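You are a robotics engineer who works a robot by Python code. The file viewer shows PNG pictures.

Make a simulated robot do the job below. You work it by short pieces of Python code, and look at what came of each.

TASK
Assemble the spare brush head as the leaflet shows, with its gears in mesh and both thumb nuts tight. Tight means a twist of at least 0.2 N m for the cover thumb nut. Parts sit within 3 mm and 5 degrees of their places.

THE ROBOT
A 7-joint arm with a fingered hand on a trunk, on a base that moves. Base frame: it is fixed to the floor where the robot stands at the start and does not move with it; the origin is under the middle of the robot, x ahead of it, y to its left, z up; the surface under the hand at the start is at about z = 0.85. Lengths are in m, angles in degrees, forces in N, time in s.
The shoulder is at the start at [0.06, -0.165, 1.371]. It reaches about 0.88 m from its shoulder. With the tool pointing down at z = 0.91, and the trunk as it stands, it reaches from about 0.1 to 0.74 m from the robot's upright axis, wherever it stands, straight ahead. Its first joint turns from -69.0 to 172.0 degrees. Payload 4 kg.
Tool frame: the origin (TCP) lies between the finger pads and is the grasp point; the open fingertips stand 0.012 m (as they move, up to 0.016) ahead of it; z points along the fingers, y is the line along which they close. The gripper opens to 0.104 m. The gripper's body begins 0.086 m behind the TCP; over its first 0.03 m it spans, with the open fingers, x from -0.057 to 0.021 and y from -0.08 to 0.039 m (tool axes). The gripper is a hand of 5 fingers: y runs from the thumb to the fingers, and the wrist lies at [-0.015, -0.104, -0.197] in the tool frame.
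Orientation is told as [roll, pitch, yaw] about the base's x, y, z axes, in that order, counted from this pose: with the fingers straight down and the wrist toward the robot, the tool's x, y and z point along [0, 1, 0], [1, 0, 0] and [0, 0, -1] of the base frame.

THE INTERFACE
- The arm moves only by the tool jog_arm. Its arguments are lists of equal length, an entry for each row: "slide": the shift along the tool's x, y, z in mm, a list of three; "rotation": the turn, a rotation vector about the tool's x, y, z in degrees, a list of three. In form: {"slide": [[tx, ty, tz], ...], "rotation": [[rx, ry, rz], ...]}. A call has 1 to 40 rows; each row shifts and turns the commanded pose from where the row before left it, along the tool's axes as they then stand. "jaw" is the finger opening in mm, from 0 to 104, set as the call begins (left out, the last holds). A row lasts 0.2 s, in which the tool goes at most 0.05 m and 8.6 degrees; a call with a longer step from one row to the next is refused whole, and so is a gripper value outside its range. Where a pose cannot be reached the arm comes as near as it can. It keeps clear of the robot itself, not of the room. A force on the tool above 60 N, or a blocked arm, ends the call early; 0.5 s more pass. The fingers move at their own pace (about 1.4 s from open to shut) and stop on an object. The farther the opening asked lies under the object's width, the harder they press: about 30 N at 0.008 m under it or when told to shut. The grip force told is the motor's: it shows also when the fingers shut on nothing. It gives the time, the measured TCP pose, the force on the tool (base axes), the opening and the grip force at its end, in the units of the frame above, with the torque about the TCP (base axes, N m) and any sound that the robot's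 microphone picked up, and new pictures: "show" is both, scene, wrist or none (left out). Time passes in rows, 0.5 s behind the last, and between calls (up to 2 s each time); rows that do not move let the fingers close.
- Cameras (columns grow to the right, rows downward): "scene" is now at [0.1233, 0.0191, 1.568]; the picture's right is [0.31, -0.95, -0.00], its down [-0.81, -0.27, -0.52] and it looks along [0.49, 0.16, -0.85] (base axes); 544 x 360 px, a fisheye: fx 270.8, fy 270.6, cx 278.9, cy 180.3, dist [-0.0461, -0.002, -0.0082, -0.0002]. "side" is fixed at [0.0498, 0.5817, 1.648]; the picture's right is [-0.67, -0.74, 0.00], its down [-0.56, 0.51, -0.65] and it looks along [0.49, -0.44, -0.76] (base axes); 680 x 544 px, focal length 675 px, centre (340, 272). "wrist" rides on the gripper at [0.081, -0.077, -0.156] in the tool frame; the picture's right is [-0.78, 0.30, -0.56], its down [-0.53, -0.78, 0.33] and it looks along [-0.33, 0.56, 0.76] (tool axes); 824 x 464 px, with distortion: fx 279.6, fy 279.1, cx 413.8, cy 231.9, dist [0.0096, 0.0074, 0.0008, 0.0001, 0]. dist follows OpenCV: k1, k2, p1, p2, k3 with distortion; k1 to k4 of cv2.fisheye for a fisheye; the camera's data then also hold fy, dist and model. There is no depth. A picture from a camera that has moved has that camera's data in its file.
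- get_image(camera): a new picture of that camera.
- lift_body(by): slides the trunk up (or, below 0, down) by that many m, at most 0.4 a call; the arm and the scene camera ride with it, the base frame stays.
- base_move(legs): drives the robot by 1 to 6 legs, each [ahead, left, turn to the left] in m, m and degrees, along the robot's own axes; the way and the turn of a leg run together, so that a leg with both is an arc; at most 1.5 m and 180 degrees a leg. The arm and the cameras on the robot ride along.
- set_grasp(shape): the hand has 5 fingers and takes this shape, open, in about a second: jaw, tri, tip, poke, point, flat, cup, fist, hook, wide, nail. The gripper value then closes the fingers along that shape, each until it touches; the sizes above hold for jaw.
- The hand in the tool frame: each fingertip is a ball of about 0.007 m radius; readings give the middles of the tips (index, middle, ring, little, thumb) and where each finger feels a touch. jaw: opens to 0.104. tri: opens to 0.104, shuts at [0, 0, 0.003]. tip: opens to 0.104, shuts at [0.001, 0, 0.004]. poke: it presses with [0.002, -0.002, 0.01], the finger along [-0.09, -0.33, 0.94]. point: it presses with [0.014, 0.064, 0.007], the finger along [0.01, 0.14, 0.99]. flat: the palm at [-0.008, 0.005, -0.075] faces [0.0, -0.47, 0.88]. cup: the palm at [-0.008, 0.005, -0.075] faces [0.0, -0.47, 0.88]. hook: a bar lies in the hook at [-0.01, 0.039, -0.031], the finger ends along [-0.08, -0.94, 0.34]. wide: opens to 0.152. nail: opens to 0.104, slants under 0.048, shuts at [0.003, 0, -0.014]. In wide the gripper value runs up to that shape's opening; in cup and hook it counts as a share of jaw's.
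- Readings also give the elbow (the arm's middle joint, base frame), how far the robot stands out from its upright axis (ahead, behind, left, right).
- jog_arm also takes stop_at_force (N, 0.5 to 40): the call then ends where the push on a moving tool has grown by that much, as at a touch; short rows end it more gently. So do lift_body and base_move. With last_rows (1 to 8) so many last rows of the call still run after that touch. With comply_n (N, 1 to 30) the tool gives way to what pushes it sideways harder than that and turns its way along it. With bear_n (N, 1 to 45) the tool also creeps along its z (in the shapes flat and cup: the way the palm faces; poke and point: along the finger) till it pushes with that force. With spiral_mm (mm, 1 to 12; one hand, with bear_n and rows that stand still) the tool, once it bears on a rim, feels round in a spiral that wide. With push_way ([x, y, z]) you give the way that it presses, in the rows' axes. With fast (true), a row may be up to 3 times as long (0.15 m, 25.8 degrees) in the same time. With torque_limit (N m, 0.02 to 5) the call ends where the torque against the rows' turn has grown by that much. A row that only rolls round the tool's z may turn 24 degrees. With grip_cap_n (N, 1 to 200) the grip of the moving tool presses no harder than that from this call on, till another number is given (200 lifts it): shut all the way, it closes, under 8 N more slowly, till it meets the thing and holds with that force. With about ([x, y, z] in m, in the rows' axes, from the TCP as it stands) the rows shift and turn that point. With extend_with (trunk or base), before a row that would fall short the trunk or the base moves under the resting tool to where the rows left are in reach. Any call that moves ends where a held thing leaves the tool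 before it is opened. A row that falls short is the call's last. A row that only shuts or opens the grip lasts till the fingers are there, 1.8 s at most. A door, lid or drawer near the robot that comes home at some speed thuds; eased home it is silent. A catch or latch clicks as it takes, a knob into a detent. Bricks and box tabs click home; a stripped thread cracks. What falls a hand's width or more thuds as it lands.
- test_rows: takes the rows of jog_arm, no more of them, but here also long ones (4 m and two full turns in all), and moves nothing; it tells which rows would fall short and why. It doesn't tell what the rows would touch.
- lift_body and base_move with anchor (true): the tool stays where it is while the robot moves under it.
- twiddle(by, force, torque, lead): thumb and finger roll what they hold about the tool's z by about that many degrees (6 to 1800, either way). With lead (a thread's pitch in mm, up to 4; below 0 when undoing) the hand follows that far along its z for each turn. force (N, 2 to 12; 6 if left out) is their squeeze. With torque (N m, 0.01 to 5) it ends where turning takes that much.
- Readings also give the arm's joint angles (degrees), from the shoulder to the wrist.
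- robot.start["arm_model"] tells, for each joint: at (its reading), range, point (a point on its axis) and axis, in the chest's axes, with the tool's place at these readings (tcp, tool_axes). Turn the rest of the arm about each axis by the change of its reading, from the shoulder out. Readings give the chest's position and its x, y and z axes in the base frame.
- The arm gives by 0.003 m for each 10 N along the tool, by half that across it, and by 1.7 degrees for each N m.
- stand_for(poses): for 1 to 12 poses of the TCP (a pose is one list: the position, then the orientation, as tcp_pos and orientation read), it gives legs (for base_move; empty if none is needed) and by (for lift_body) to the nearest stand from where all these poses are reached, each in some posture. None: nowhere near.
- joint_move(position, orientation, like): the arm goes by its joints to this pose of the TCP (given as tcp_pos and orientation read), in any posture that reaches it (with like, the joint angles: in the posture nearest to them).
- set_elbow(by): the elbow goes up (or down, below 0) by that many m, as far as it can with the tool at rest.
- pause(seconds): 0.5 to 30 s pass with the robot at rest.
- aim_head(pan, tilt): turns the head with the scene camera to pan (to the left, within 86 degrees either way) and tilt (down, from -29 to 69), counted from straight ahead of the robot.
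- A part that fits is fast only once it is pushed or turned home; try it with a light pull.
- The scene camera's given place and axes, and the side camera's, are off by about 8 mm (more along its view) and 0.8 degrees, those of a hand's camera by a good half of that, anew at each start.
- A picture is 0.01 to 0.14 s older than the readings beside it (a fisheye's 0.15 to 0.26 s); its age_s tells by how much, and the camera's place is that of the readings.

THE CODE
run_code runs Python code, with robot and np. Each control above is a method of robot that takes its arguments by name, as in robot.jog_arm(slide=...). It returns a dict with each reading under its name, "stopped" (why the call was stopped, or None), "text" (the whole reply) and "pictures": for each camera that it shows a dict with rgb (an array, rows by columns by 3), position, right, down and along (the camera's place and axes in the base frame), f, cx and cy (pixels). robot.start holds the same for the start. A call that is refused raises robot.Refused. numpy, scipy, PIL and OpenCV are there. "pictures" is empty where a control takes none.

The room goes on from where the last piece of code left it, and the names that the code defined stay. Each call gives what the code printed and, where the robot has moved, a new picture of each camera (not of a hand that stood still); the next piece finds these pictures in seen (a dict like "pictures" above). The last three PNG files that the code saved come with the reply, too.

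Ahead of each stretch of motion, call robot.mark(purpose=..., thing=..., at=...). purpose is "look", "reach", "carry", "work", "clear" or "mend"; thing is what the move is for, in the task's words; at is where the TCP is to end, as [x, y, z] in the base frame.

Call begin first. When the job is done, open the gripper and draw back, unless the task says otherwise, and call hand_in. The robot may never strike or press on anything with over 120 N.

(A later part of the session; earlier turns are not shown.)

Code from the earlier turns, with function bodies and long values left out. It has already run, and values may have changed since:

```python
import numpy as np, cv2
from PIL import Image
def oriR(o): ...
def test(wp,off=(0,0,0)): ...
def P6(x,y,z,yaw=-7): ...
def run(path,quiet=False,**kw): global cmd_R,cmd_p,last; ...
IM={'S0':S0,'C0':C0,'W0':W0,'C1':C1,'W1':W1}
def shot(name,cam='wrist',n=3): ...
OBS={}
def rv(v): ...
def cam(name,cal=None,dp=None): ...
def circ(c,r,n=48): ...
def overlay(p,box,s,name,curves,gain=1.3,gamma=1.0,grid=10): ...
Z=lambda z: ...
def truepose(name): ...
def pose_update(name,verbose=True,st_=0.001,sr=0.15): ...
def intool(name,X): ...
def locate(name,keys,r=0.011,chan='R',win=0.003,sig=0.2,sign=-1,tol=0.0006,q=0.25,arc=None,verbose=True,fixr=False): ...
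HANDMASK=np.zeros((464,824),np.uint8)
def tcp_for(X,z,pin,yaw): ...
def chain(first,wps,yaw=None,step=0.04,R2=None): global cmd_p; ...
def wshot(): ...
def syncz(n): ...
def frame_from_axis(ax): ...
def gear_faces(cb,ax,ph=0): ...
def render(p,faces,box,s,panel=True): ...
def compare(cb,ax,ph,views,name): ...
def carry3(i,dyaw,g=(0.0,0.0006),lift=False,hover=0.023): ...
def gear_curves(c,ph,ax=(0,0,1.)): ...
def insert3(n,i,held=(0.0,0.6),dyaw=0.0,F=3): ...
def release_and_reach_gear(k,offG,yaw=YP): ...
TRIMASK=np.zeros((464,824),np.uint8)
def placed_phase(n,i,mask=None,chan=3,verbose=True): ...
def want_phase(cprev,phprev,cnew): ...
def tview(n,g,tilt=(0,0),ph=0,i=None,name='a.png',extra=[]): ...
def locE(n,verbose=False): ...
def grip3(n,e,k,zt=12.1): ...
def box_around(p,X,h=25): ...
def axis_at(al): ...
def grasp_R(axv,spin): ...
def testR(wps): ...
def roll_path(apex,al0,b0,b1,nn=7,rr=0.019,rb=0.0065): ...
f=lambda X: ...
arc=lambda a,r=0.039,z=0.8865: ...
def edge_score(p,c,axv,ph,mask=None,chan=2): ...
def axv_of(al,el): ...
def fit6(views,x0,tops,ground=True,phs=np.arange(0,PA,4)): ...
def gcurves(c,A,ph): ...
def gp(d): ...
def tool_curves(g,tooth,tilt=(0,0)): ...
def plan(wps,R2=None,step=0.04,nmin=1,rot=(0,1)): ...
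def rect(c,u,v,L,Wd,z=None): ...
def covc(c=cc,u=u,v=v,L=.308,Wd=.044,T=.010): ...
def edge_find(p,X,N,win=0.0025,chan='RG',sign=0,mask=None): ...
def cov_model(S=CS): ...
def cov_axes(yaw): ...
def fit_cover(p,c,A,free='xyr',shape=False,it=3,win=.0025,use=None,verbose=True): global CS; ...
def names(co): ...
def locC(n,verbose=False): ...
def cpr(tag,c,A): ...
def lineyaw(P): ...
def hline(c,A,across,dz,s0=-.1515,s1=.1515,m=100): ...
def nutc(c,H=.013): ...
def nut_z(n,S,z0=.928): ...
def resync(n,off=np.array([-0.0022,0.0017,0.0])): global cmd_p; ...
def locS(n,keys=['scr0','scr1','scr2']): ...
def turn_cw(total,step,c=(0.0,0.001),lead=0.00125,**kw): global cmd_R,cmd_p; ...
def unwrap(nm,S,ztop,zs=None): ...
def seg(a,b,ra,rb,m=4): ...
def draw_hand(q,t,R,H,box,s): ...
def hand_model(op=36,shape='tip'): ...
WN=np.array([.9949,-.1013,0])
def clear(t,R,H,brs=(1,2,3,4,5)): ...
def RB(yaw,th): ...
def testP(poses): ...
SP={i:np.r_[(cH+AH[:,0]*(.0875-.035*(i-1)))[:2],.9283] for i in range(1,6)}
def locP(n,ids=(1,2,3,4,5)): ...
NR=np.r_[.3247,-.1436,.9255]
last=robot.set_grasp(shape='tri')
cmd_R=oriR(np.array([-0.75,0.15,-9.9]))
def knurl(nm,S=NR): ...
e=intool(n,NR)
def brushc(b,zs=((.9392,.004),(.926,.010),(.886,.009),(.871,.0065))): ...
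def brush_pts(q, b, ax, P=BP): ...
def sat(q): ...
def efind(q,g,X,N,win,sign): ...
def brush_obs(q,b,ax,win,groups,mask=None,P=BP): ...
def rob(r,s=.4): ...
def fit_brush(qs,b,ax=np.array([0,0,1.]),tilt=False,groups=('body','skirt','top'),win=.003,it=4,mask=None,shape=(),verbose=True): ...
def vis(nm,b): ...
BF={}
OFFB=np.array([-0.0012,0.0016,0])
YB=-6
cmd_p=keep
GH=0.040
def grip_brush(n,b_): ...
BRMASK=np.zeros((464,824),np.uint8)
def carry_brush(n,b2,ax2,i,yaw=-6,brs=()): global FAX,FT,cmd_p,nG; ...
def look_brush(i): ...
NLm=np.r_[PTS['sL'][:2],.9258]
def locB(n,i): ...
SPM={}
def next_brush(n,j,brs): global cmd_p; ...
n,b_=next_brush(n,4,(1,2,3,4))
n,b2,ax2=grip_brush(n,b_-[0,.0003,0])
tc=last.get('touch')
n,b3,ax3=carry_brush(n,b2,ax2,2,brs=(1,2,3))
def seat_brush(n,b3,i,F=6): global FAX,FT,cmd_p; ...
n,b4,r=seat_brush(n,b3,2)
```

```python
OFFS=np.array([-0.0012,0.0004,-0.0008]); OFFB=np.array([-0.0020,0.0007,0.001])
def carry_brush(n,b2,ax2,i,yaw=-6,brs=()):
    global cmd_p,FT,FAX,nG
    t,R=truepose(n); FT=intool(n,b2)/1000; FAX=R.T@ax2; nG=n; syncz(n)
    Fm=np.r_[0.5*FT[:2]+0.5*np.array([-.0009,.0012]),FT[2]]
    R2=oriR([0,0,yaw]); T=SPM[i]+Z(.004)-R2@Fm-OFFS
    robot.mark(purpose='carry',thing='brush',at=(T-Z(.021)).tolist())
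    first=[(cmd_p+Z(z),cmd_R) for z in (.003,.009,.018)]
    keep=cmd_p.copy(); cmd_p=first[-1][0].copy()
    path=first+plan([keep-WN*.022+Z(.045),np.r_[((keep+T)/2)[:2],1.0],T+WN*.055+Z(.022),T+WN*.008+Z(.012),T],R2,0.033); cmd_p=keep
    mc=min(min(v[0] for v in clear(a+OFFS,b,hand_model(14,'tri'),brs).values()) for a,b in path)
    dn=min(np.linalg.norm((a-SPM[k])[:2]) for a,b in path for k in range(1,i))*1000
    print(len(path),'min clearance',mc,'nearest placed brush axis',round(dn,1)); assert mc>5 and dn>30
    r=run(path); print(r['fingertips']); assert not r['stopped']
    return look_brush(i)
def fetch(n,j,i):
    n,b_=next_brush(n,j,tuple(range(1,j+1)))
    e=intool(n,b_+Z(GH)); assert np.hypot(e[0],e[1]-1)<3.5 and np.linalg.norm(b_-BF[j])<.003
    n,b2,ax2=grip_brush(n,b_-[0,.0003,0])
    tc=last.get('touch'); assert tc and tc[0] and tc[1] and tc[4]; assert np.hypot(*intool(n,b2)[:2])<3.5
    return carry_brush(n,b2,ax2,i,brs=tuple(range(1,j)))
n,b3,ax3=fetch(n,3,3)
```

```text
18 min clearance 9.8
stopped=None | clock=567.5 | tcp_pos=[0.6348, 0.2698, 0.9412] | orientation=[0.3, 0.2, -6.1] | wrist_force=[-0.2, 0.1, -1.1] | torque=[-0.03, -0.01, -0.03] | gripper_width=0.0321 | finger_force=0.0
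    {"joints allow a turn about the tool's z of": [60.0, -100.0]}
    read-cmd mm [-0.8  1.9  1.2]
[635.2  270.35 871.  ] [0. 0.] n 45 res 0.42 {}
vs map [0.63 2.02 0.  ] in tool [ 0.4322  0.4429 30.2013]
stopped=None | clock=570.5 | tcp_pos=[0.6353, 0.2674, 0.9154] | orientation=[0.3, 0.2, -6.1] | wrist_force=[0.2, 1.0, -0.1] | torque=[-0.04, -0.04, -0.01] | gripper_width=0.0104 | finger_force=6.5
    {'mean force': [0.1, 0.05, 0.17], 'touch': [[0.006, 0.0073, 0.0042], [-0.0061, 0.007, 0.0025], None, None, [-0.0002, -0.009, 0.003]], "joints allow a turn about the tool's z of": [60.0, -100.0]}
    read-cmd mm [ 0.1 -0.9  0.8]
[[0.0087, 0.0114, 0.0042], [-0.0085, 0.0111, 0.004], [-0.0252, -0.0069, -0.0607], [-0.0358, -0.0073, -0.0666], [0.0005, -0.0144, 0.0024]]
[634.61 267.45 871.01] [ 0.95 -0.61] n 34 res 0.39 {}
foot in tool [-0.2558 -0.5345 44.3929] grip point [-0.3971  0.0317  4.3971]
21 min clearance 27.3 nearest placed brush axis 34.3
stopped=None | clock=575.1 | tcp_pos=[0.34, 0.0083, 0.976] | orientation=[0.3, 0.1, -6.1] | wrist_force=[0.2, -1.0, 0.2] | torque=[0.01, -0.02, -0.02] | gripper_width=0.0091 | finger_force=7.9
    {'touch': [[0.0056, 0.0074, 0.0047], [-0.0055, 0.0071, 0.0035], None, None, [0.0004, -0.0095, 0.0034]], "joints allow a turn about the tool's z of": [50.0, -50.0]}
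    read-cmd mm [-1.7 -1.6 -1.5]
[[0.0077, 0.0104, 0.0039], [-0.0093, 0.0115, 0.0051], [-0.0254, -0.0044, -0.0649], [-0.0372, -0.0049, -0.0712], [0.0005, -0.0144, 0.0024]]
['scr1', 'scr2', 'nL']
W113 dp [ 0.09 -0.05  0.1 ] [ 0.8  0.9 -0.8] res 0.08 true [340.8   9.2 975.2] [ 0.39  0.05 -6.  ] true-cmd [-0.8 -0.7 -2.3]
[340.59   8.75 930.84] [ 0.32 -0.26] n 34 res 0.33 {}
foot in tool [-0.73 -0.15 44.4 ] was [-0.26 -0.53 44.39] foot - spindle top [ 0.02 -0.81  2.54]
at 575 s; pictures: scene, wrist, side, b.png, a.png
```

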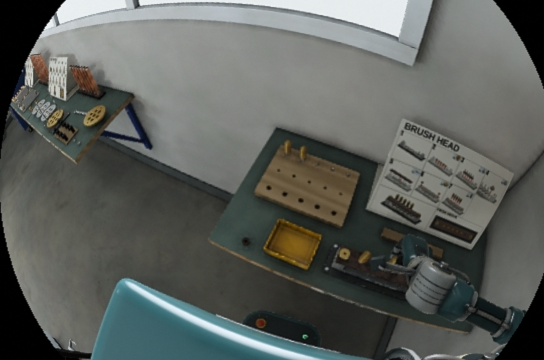

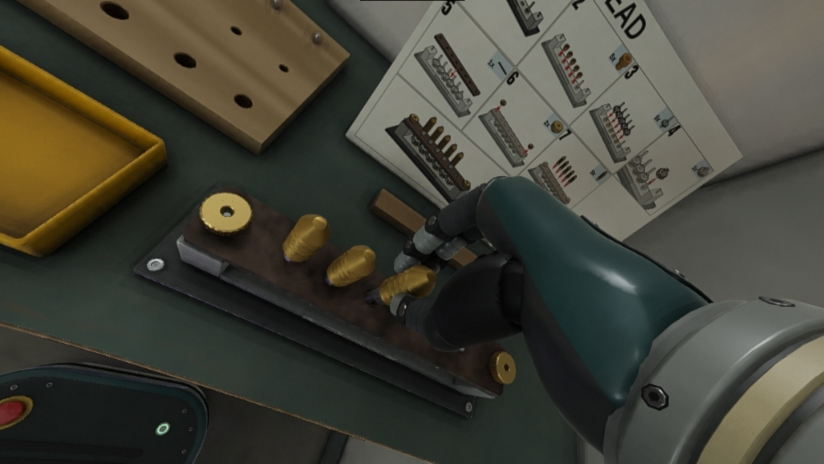

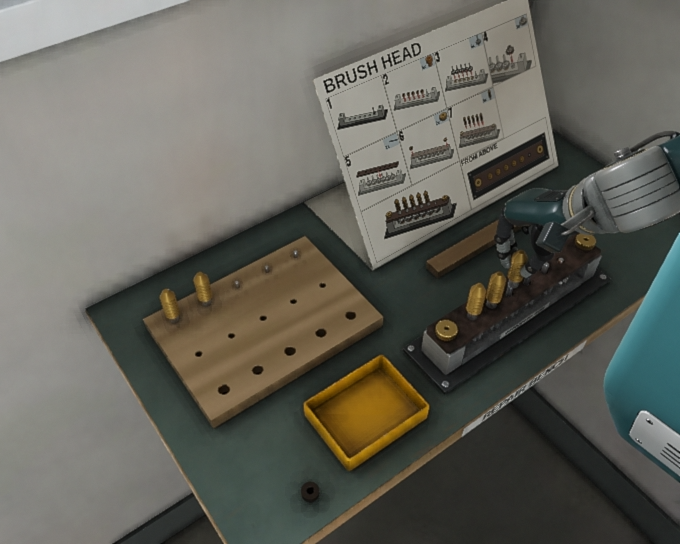

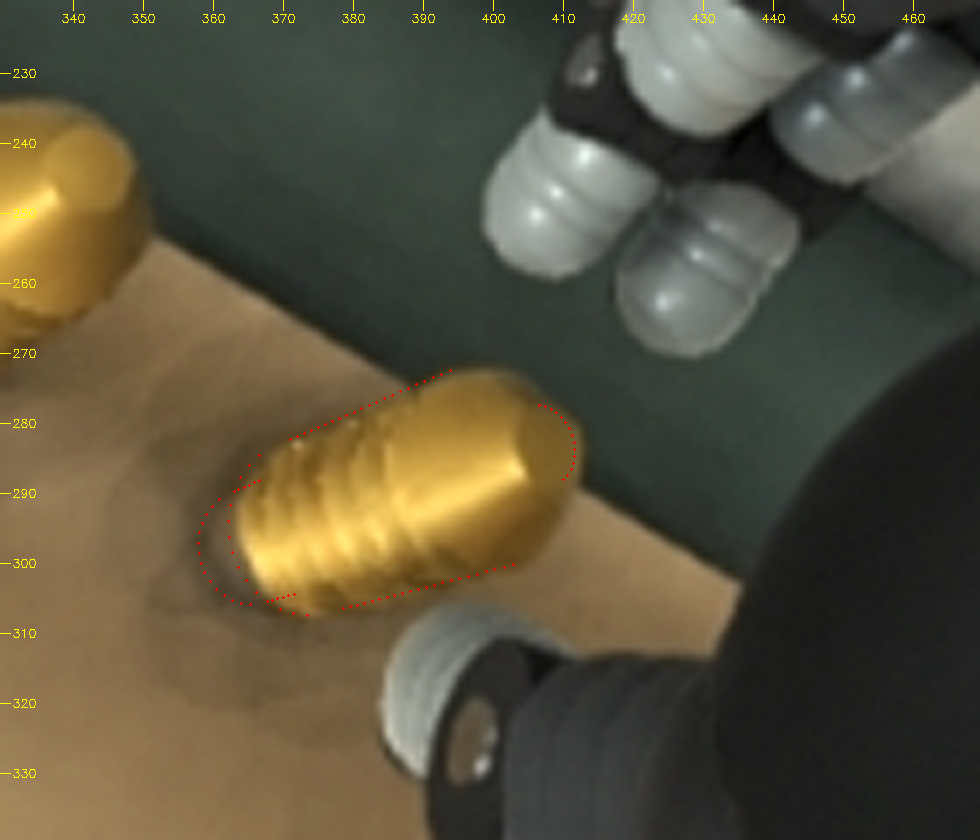

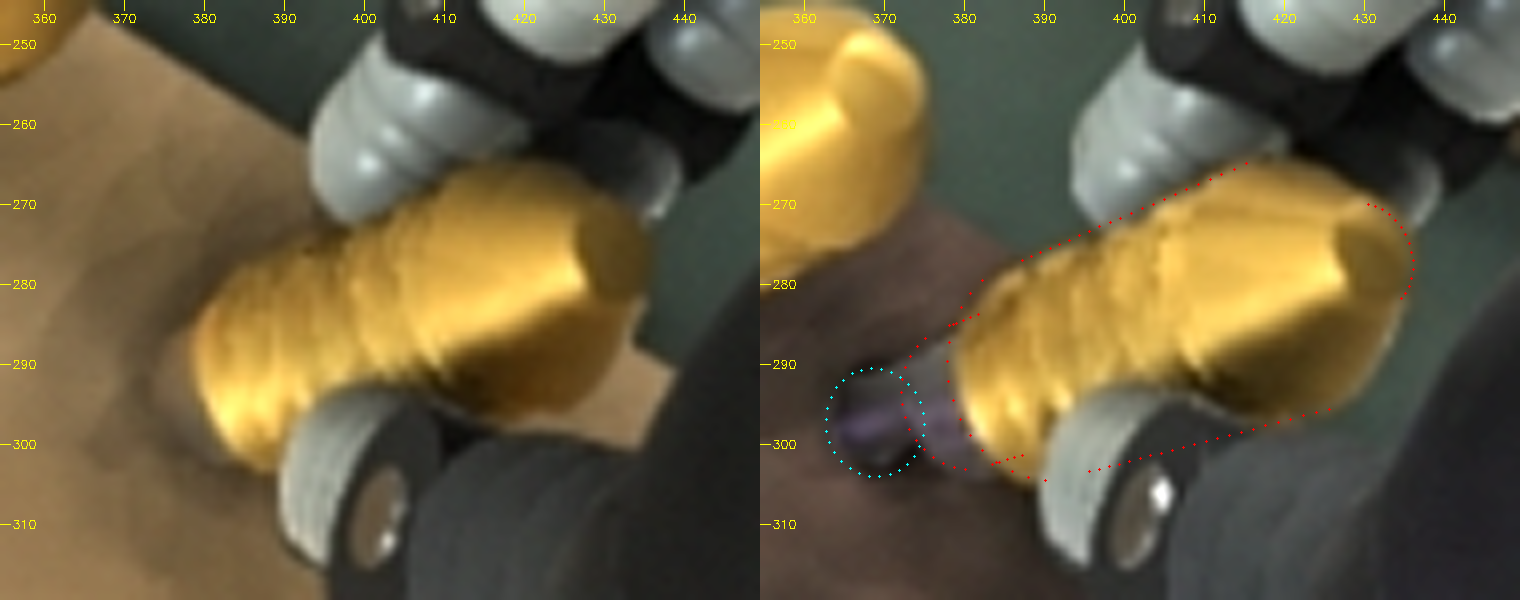

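```python
n,b4,r=seat_brush(n,b3,3)
assert r.get('heard')=='snap' and abs(b4[2]-.912)<.002
OFFS=np.array([-0.0010,-0.0002,-0.0018])
n,b3,ax3=fetch(n,2,4)
```

```text
shift [0.14 0.9  0.  ] down 18.8
stopped in row 10: [0.3414, 0.011, 0.9565] [-0.3, -0.6, 2.3] heard snap
['e4', 'scr1', 'scr2', 'nL']
W114 dp [0.   0.05 0.19] [ 0.7 -0.  -0.1] res 0.36 true [342.1  11.  956.4] [ 0.4   0.15 -6.01] true-cmd [0.3 0.2 4.5]
[341.52  10.83 912.05] [ 0.81 -0.97] n 35 res 0.37 {}
foot [341.5  10.8 912.1] off spindle [0.8 1.2]
21 min clearance 10.2
stopped=None | clock=584.0 | tcp_pos=[0.6404, 0.319, 0.9428] | orientation=[0.3, 0.4, -6.1] | wrist_force=[-0.4, -0.5, 0.0] | torque=[-0.03, 0.0, -0.02] | gripper_width=0.0309 | finger_force=0.1
    {"joints allow a turn about the tool's z of": [40.0, -90.0]}
    read-cmd mm [-0.3 -0.7  2.8]
[640.22 319.86 871.  ] [0. 0.] n 46 res 0.57 {}
vs map [ 0.5  -0.22  0.  ] in tool [ 0.6651 -0.0495 31.805 ]
stopped=None | clock=587.6 | tcp_pos=[0.6393, 0.3191, 0.9142] | orientation=[0.4, 0.1, -6.2] | wrist_force=[-0.4, 0.6, 0.5] | torque=[0.0, 0.01, -0.01] | gripper_width=0.0066 | finger_force=7.2
    {'mean force': [0.04, 0.15, 0.65], 'touch': [[0.0062, 0.0068, 0.0048], [-0.0068, 0.0074, 0.0034], None, None, [-0.0011, -0.0079, 0.0036]], "joints allow a turn about the tool's z of": [40.0, -90.0]}
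    read-cmd mm [-0.6 -1.2 -0.4]
[[0.009, 0.0107, 0.0046], [-0.0086, 0.0128, 0.0035], [-0.0247, -0.0054, -0.0644], [-0.0373, -0.0061, -0.0695], [-0.0001, -0.0138, 0.0042]]
[638.94 318.98 871.02] [ 1.51 -0.34] n 34 res 0.36 {}
foot in tool [-0.4549 -0.2708 43.1824] grip point [-0.3007  0.7327  3.1952]
24 min clearance 26.7 nearest placed brush axis 34.1
stopped=None | clock=592.9 | tcp_pos=[0.3376, -0.0257, 0.9748] | orientation=[0.4, 0.1, -6.2] | wrist_force=[0.5, 0.2, -0.8] | torque=[0.0, 0.0, 0.02] | gripper_width=0.0056 | finger_force=8.1
    {'touch': [[0.0069, 0.0075, 0.0052], [-0.0058, 0.0084, 0.0039], None, None, [0.0011, -0.0093, 0.0039]], "joints allow a turn about the tool's z of": [60.0, -40.0]}
    read-cmd mm [-0.3 -1.4 -2.5]
[[0.0109, 0.0102, 0.005], [-0.0092, 0.0117, 0.0042], [-0.0247, -0.0054, -0.0644], [-0.0373, -0.0061, -0.0695], [-0.0001, -0.0138, 0.0042]]
['e4', 'scr1', 'scr2', 'nL']
W117 dp [0.08 0.   0.21] [-0.1  0.  -0. ] res 0.44 true [337.5 -25.7 974.8] [ 0.48  0.11 -5.99] true-cmd [-0.4 -1.4 -2.5]
[337.86 -26.87 931.59] [0.59 1.46] n 31 res 0.31 {}
foot in tool [-1.51  0.61 43.17] was [-0.45 -0.27 43.18] foot - spindle top [ 0.84 -1.61  3.29]
at 593 s; pictures: scene, wrist, side, b.png, a.png
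```

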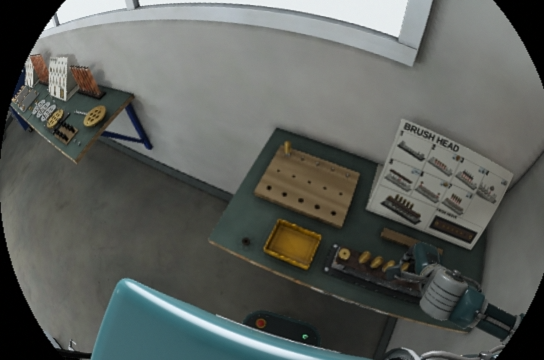

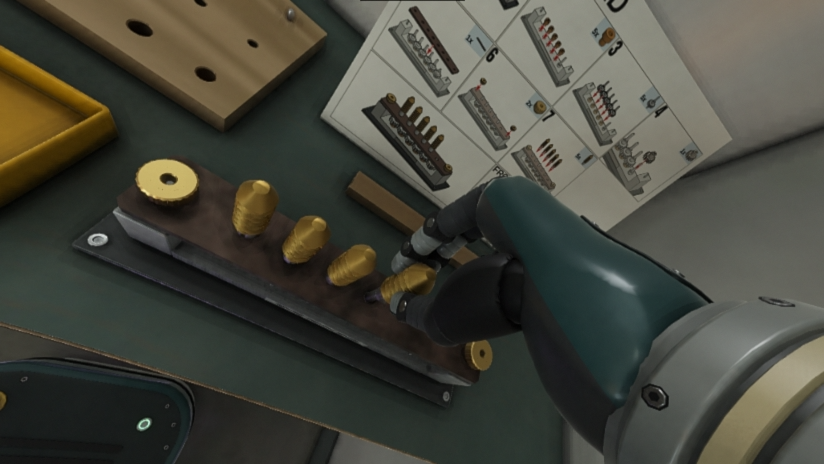

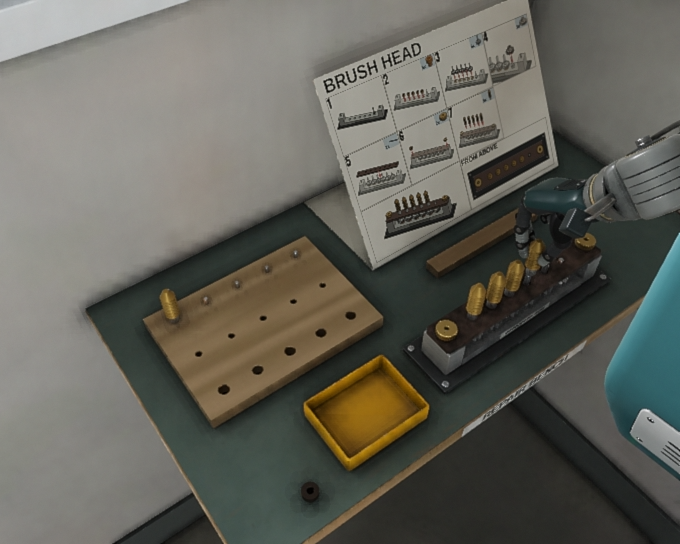

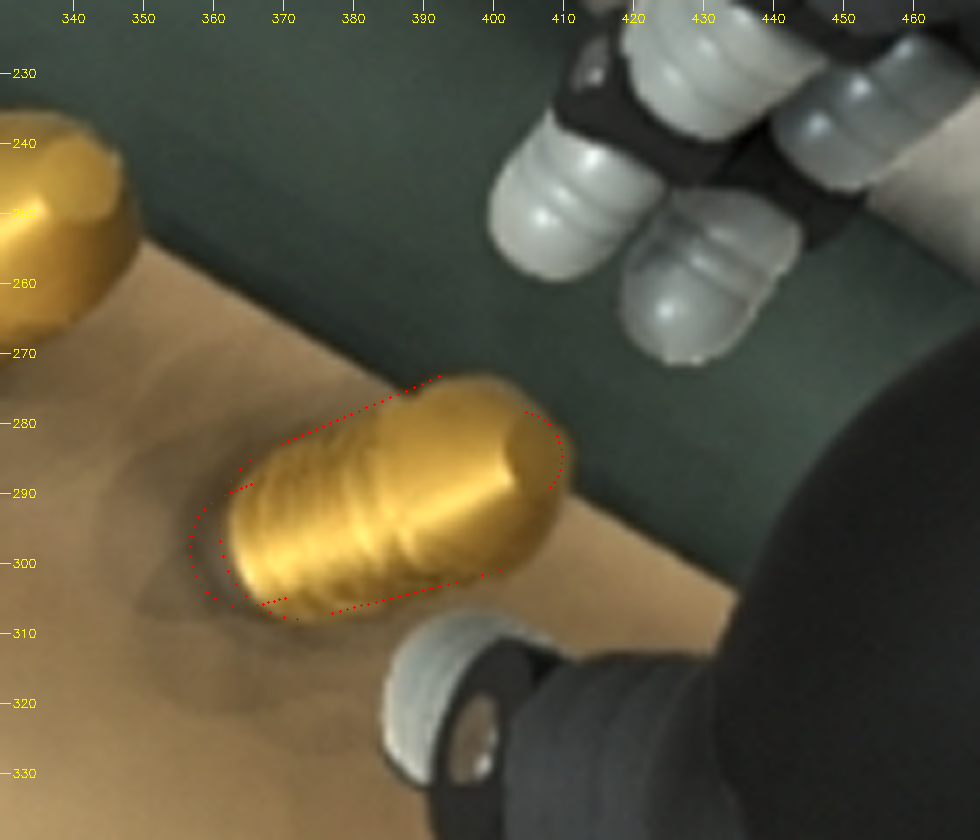

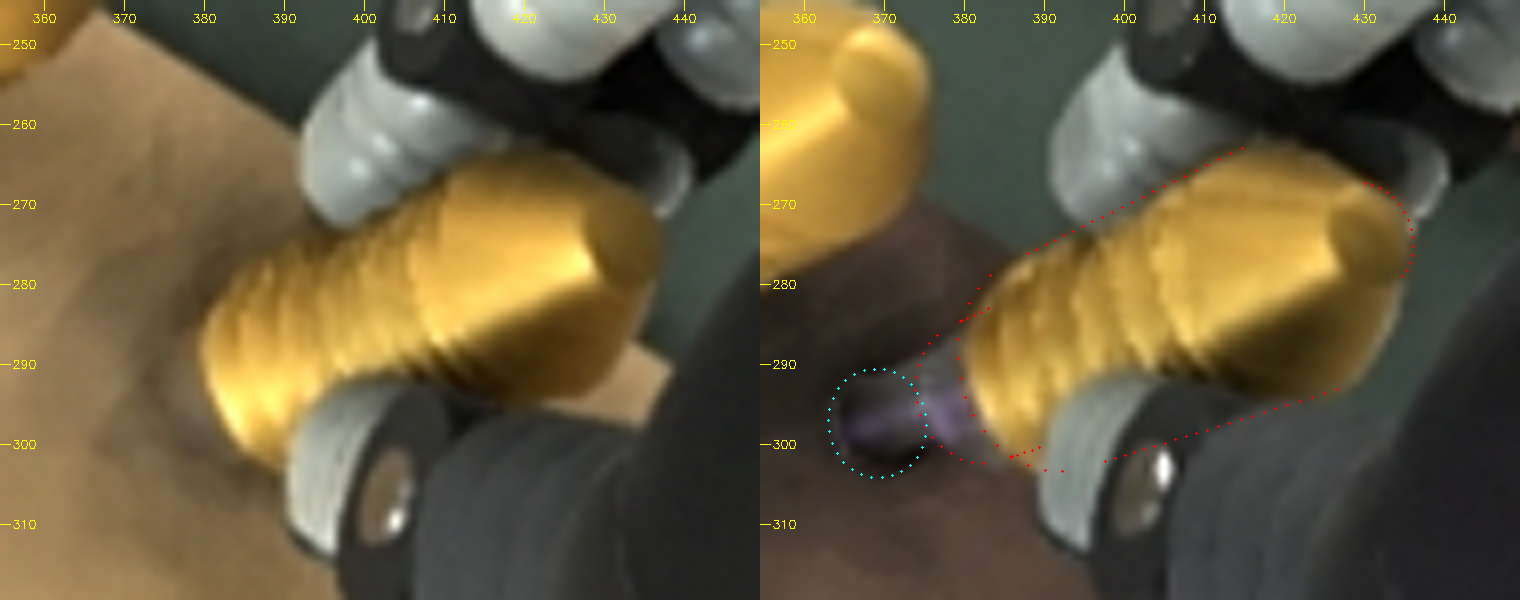

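```python
n,b4,r=seat_brush(n,b3+[0,.0006,0],4)
assert r.get('heard')=='snap' and abs(b4[2]-.912)<.002
print(test([P6(.45,.15,1.0,-6),P6(BF[1][0],BF[1][1],.96,-6),P6(BF[1][0],BF[1][1],.914,-6)]).split('\n')[0])
OFFS=np.array([-0.0005,-0.0008,-0.0022])
n,b3,ax3=fetch(n,1,5)
```

```text
shift [-0.57  1.04  0.  ] down 19.6
stopped in row 9:  [0.3369, -0.0236, 0.9564] [0.3, -0.4, 3.2] heard snap
['e5', 'scr0', 'scr1', 'scr2', 'nL']
W118 dp [-0.02  0.07  0.17] [ 0.2 -0.1 -0.4] res 0.95 true [337.1 -23.7 956. ] [ 0.37  0.17 -6.03] true-cmd [-0.2 -0.4  5.3]
[338.09 -23.87 912.8 ] [0.46 0.05] n 32 res 0.41 {}
foot [338.1 -23.9 912.8] off spindle [0.8 1.4]
every row is in reach
24 min clearance 9.9
stopped=None | clock=603.4 | tcp_pos=[0.646, 0.3715, 0.9449] | orientation=[0.3, 0.0, -6.2] | wrist_force=[0.4, 0.0, 0.2] | torque=[-0.01, 0.03, 0.01] | gripper_width=0.0333 | finger_force=0.0
    {"joints allow a turn about the tool's z of": [20.0, -80.0]}
    read-cmd mm [-0.2  0.2  4.9]
[645.77 372.64 871.  ] [0. 0.] n 47 res 0.49 {}
vs map [0.63 0.98 0.  ] in tool [ 0.9274 -0.3533 33.9053]
stopped=None | clock=606.6 | tcp_pos=[0.645, 0.373, 0.9125] | orientation=[0.3, 0.1, -6.2] | wrist_force=[-0.1, 0.3, 0.4] | torque=[-0.01, -0.01, 0.02] | gripper_width=0.0135 | finger_force=7.9
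    {'mean force': [-0.12, -0.1, 0.06], 'touch': [[0.0065, 0.0068, 0.0039], [-0.0065, 0.008, 0.0037], None, None, [0.0002, -0.0094, 0.002]], "joints allow a turn about the tool's z of": [20.0, -50.0]}
    read-cmd mm [-0.   0.8 -2.1]
[[0.0092, 0.0114, 0.004], [-0.009, 0.0125, 0.0044], [-0.0249, -0.0072, -0.0634], [-0.0363, -0.0071, -0.0689], [0.0, -0.0149, 0.0023]]
[643.94 373.31 871.01] [ 1.05 -0.96] n 34 res 0.32 {}
foot in tool [-0.0206 -1.016  41.4887] grip point [-0.3957 -0.2818  1.4972]
27 min clearance 31.6 nearest placed brush axis 33.8
stopped=None | clock=613.1 | tcp_pos=[0.333, -0.0585, 0.9749] | orientation=[0.3, 0.1, -6.2] | wrist_force=[0.2, 1.2, 0.1] | torque=[-0.03, 0.02, 0.0] | gripper_width=0.0135 | finger_force=8.0
    {'touch': [[0.0053, 0.0077, 0.0038], [-0.0056, 0.0082, 0.004], None, None, [-0.0002, -0.0096, 0.0021]], "joints allow a turn about the tool's z of": [100.0, -30.0]}
    read-cmd mm [-0.8  0.3 -1.1]
[[0.0092, 0.0114, 0.004], [-0.009, 0.0125, 0.0044], [-0.0247, -0.0045, -0.0659], [-0.0366, -0.0051, -0.0712], [0.0, -0.0149, 0.0023]]
['scr1', 'scr2', 'nL']
W121 dp [0.07 0.04 0.12] [ 0.4 -0.2 -0.2] res 0.08 true [333.4 -58.7 974.7] [ 0.37  0.15 -6.08] true-cmd [-0.4  0.1 -1.3]
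[333.99 -58.37 933.22] [-0.91 -1.09] n 33 res 0.3 {}
foot in tool [ 0.14  0.66 41.49] was [-0.02 -1.02 41.49] foot - spindle top [0.52 1.71 4.92]
at 613 s; pictures: scene, wrist, side, b.png, a.png
```

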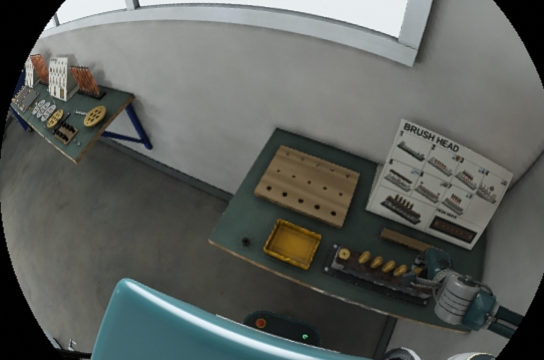

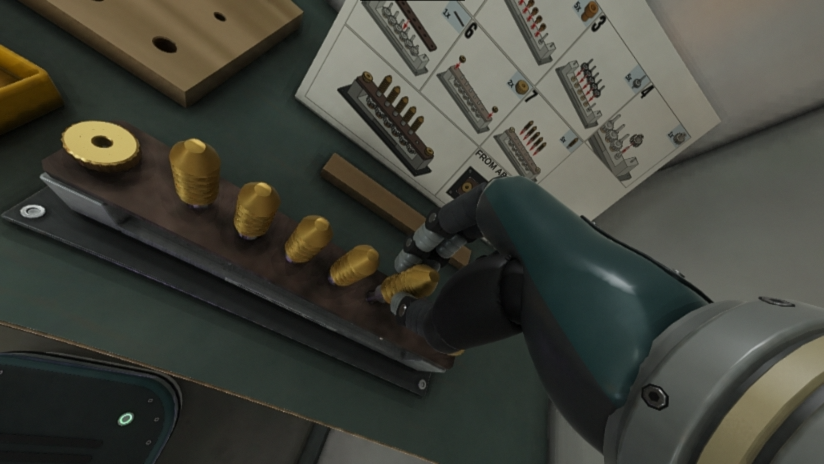

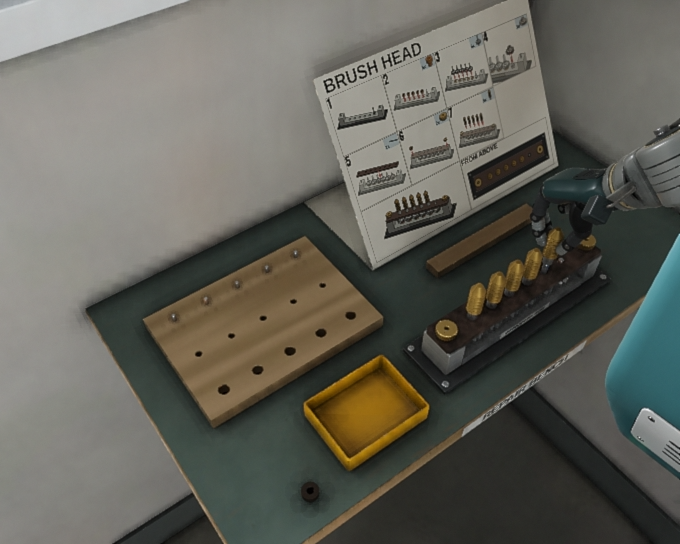

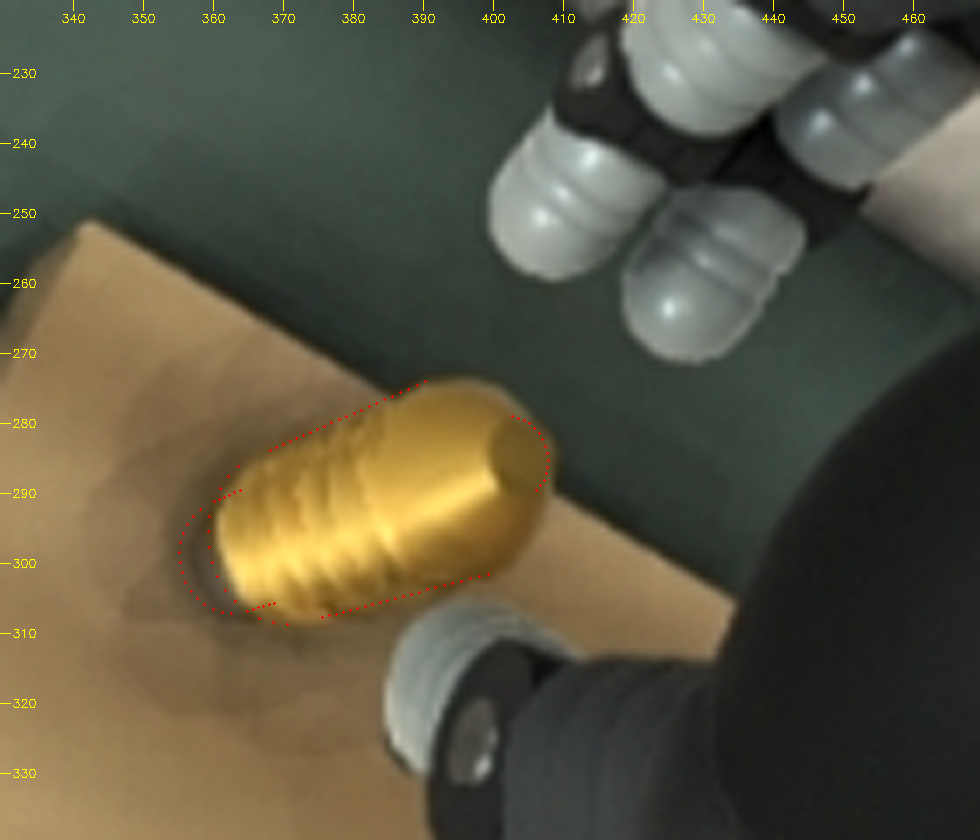

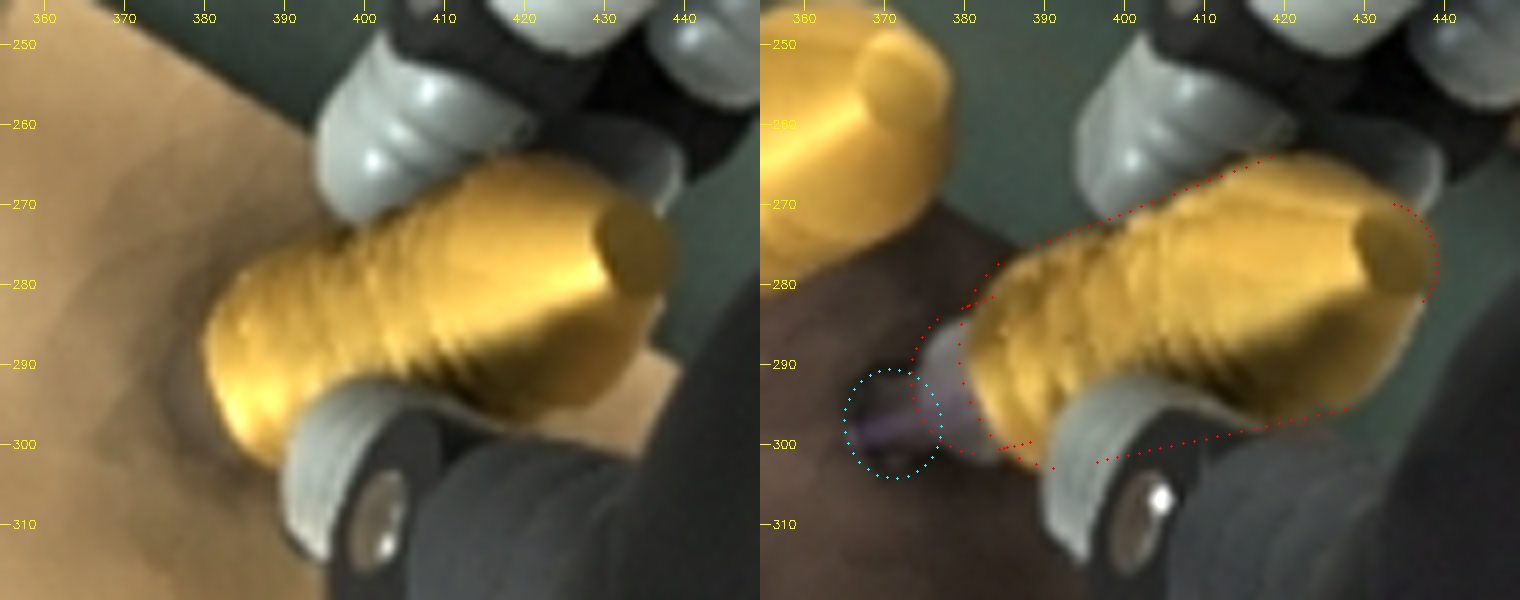

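```python
n,b4,r=seat_brush(n,b3+[-.0005,-.0005,0],5)
```

```text
shift [-0.14 -1.22  0.  ] down 21.2
stopped in row 10: [0.3328, -0.059, 0.9555] [0.8, -0.9, 1.7] heard snap
['scr1', 'scr2', 'nL']
W122 dp [-0.02 -0.01  0.08] [ 0.4 -0.3 -0.7] res 0.05 true [333.2 -59.3 954.8] [ 0.38  0.09 -6.02] true-cmd [-0.5  0.7  5.8]
[334.5  -59.11 913.27] [-1.2  -0.84] n 32 res 0.29 {}
foot [334.5 -59.1 913.3] off spindle [1.2 1. ]
at 616 s; pictures: scene, wrist, side, a.png
```

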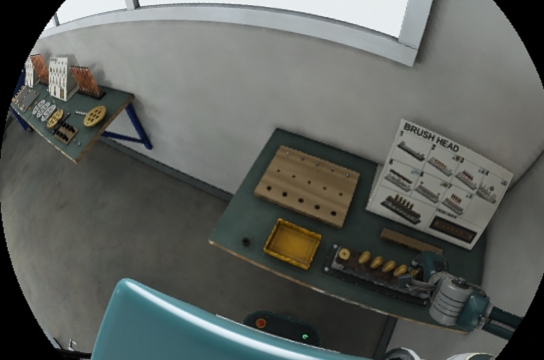

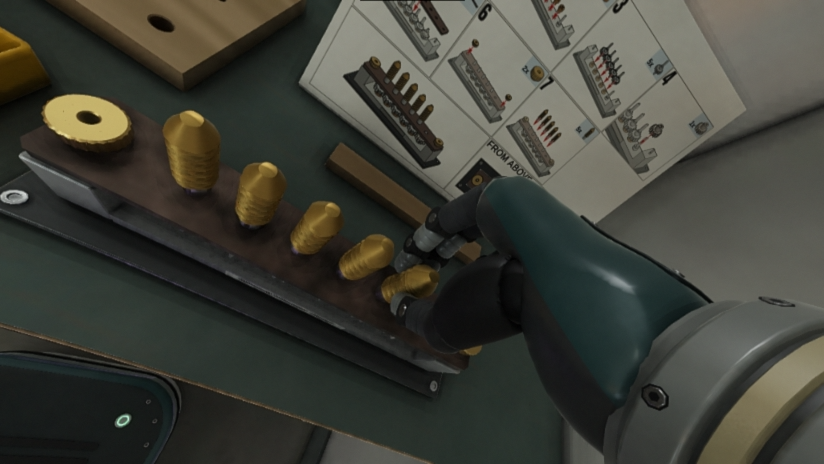

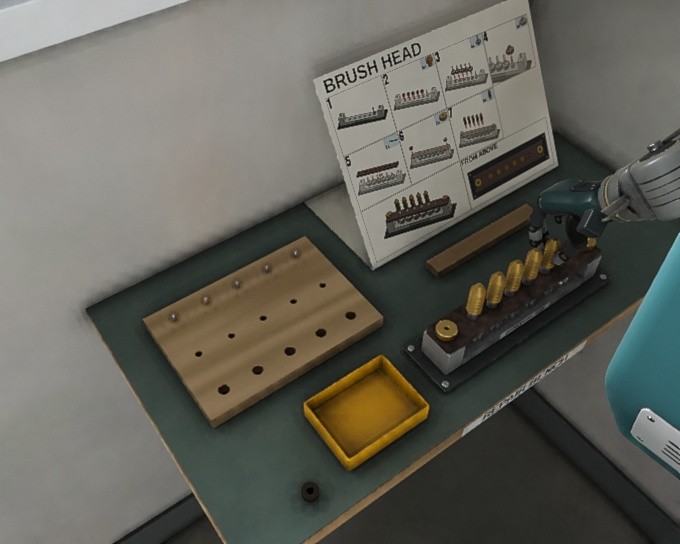

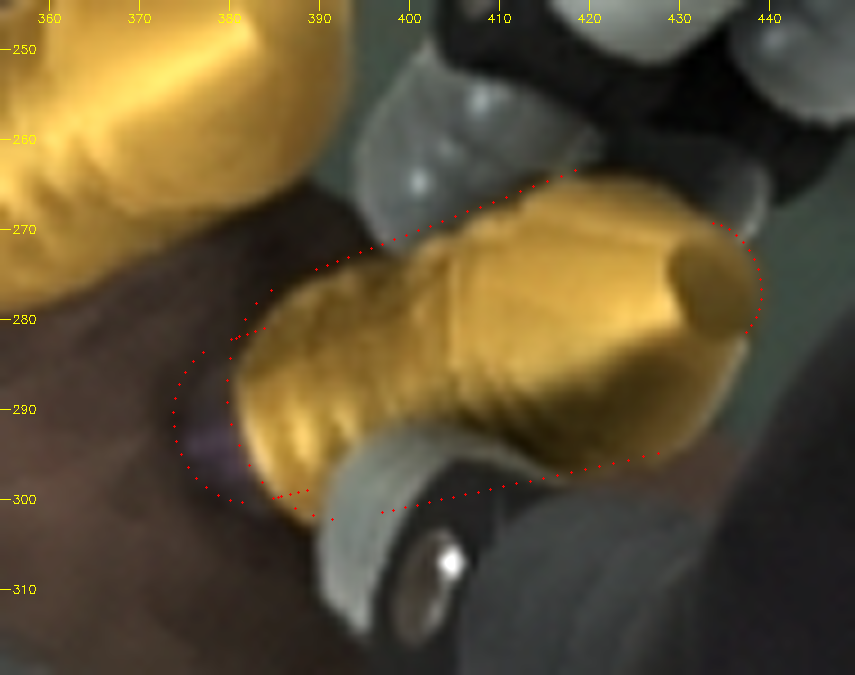

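```python
t,R=truepose(n); cmd_p[2]=t[2]
T=np.array([.325,-.135,1.07])
robot.mark(purpose='clear',thing='brush',at=T.tolist())
run([(cmd_p+Z(.0005),cmd_R)],jaw=70,quiet=True)
path=chain([(cmd_p+Z(z),cmd_R) for z in (0.006,0.02,0.038)],[cmd_p+[-.002,-.02,.075],T],yaw=-6,step=0.03)
r=run(path)
n=wshot(); locate(n,['scr1','scr2'],r=0.0045,chan='lum',win=0.0018,tol=0.0005,q=0.3,sig=0.25); locate(n,['nL'],r=.0141,chan='RB',win=.002,tol=.0006,q=.4,sig=.3)
if [1 for (a,k) in OBS if a==n]: pose_update(n)
p=cam(n); shot('Sx','side',n=5); ps=cam('Sx')
cs=[]; cs2=[]
for i in range(1,6):
    b0=np.r_[SP[i][:2],.9125]
    b,ax,_=fit_brush([p,cam('W122')] if i<4 else [p],b0,tilt=True,mask=HANDMASK,verbose=False,win=.002)
    print(i,'foot off',np.round((b-b0)*1000,1)[:2],'tilt',np.round(np.degrees(ax[:2]),1))
    cs.append(brush_pts(p,b0,np.array([0,0,1.]))[0]); cs2.append(brush_pts(ps,b0,np.array([0,0,1.]))[0])
overlay(p,(20,110,420,370),3,'a.png',[np.vstack(cs),np.vstack([circ(NLm,.014),circ(NR,.014)])],gain=1.8,grid=20)
overlay(ps,(400,210,630,400),6,'b.png',[np.vstack(cs2),np.vstack([circ(NLm,.014),circ(NR,.014)])],gain=1.7,grid=20)
Image.fromarray(np.hstack([IM['S0']['rgb'],IM['Sx']['rgb']])).save('c.png')
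```

```text
stopped=None | clock=619.7 | tcp_pos=[0.3247, -0.136, 1.0692] | orientation=[0.4, 0.1, -6.1] | wrist_force=[0.6, -0.7, 0.8] | torque=[0.0, 0.0, -0.03] | gripper_width=0.0696 | finger_force=0.0
    {"joints allow a turn about the tool's z of": [20.0, -300.0]}
    read-cmd mm [-0.3 -1.  -0.8]
W123 scr2 [ 0.35 -0.16] 4.43 0.09 64 
W123 dp [ 0.01  0.02 -0.  ] [-0.3  0.1 -0.1] res 0.01 true [ 324.4 -135.9 1069.1] [ 0.41  0.12 -6.1 ] true-cmd [-0.6 -0.9 -0.9]
1 foot off [0.4 0.5] tilt [ 1.5 -0.1]
2 foot off [-1.4 -0.5] tilt [2.3 0.8]
3 foot off [-0.8 -0.9] tilt [1.6 1.4]
4 foot off [-0.6 -0.9] tilt [0.6 1.4]
5 foot off [-2.1 -0.4] tilt [3.8 1.3]
at 620 s; pictures: scene, wrist, side, a.png, b.png, c.png
```

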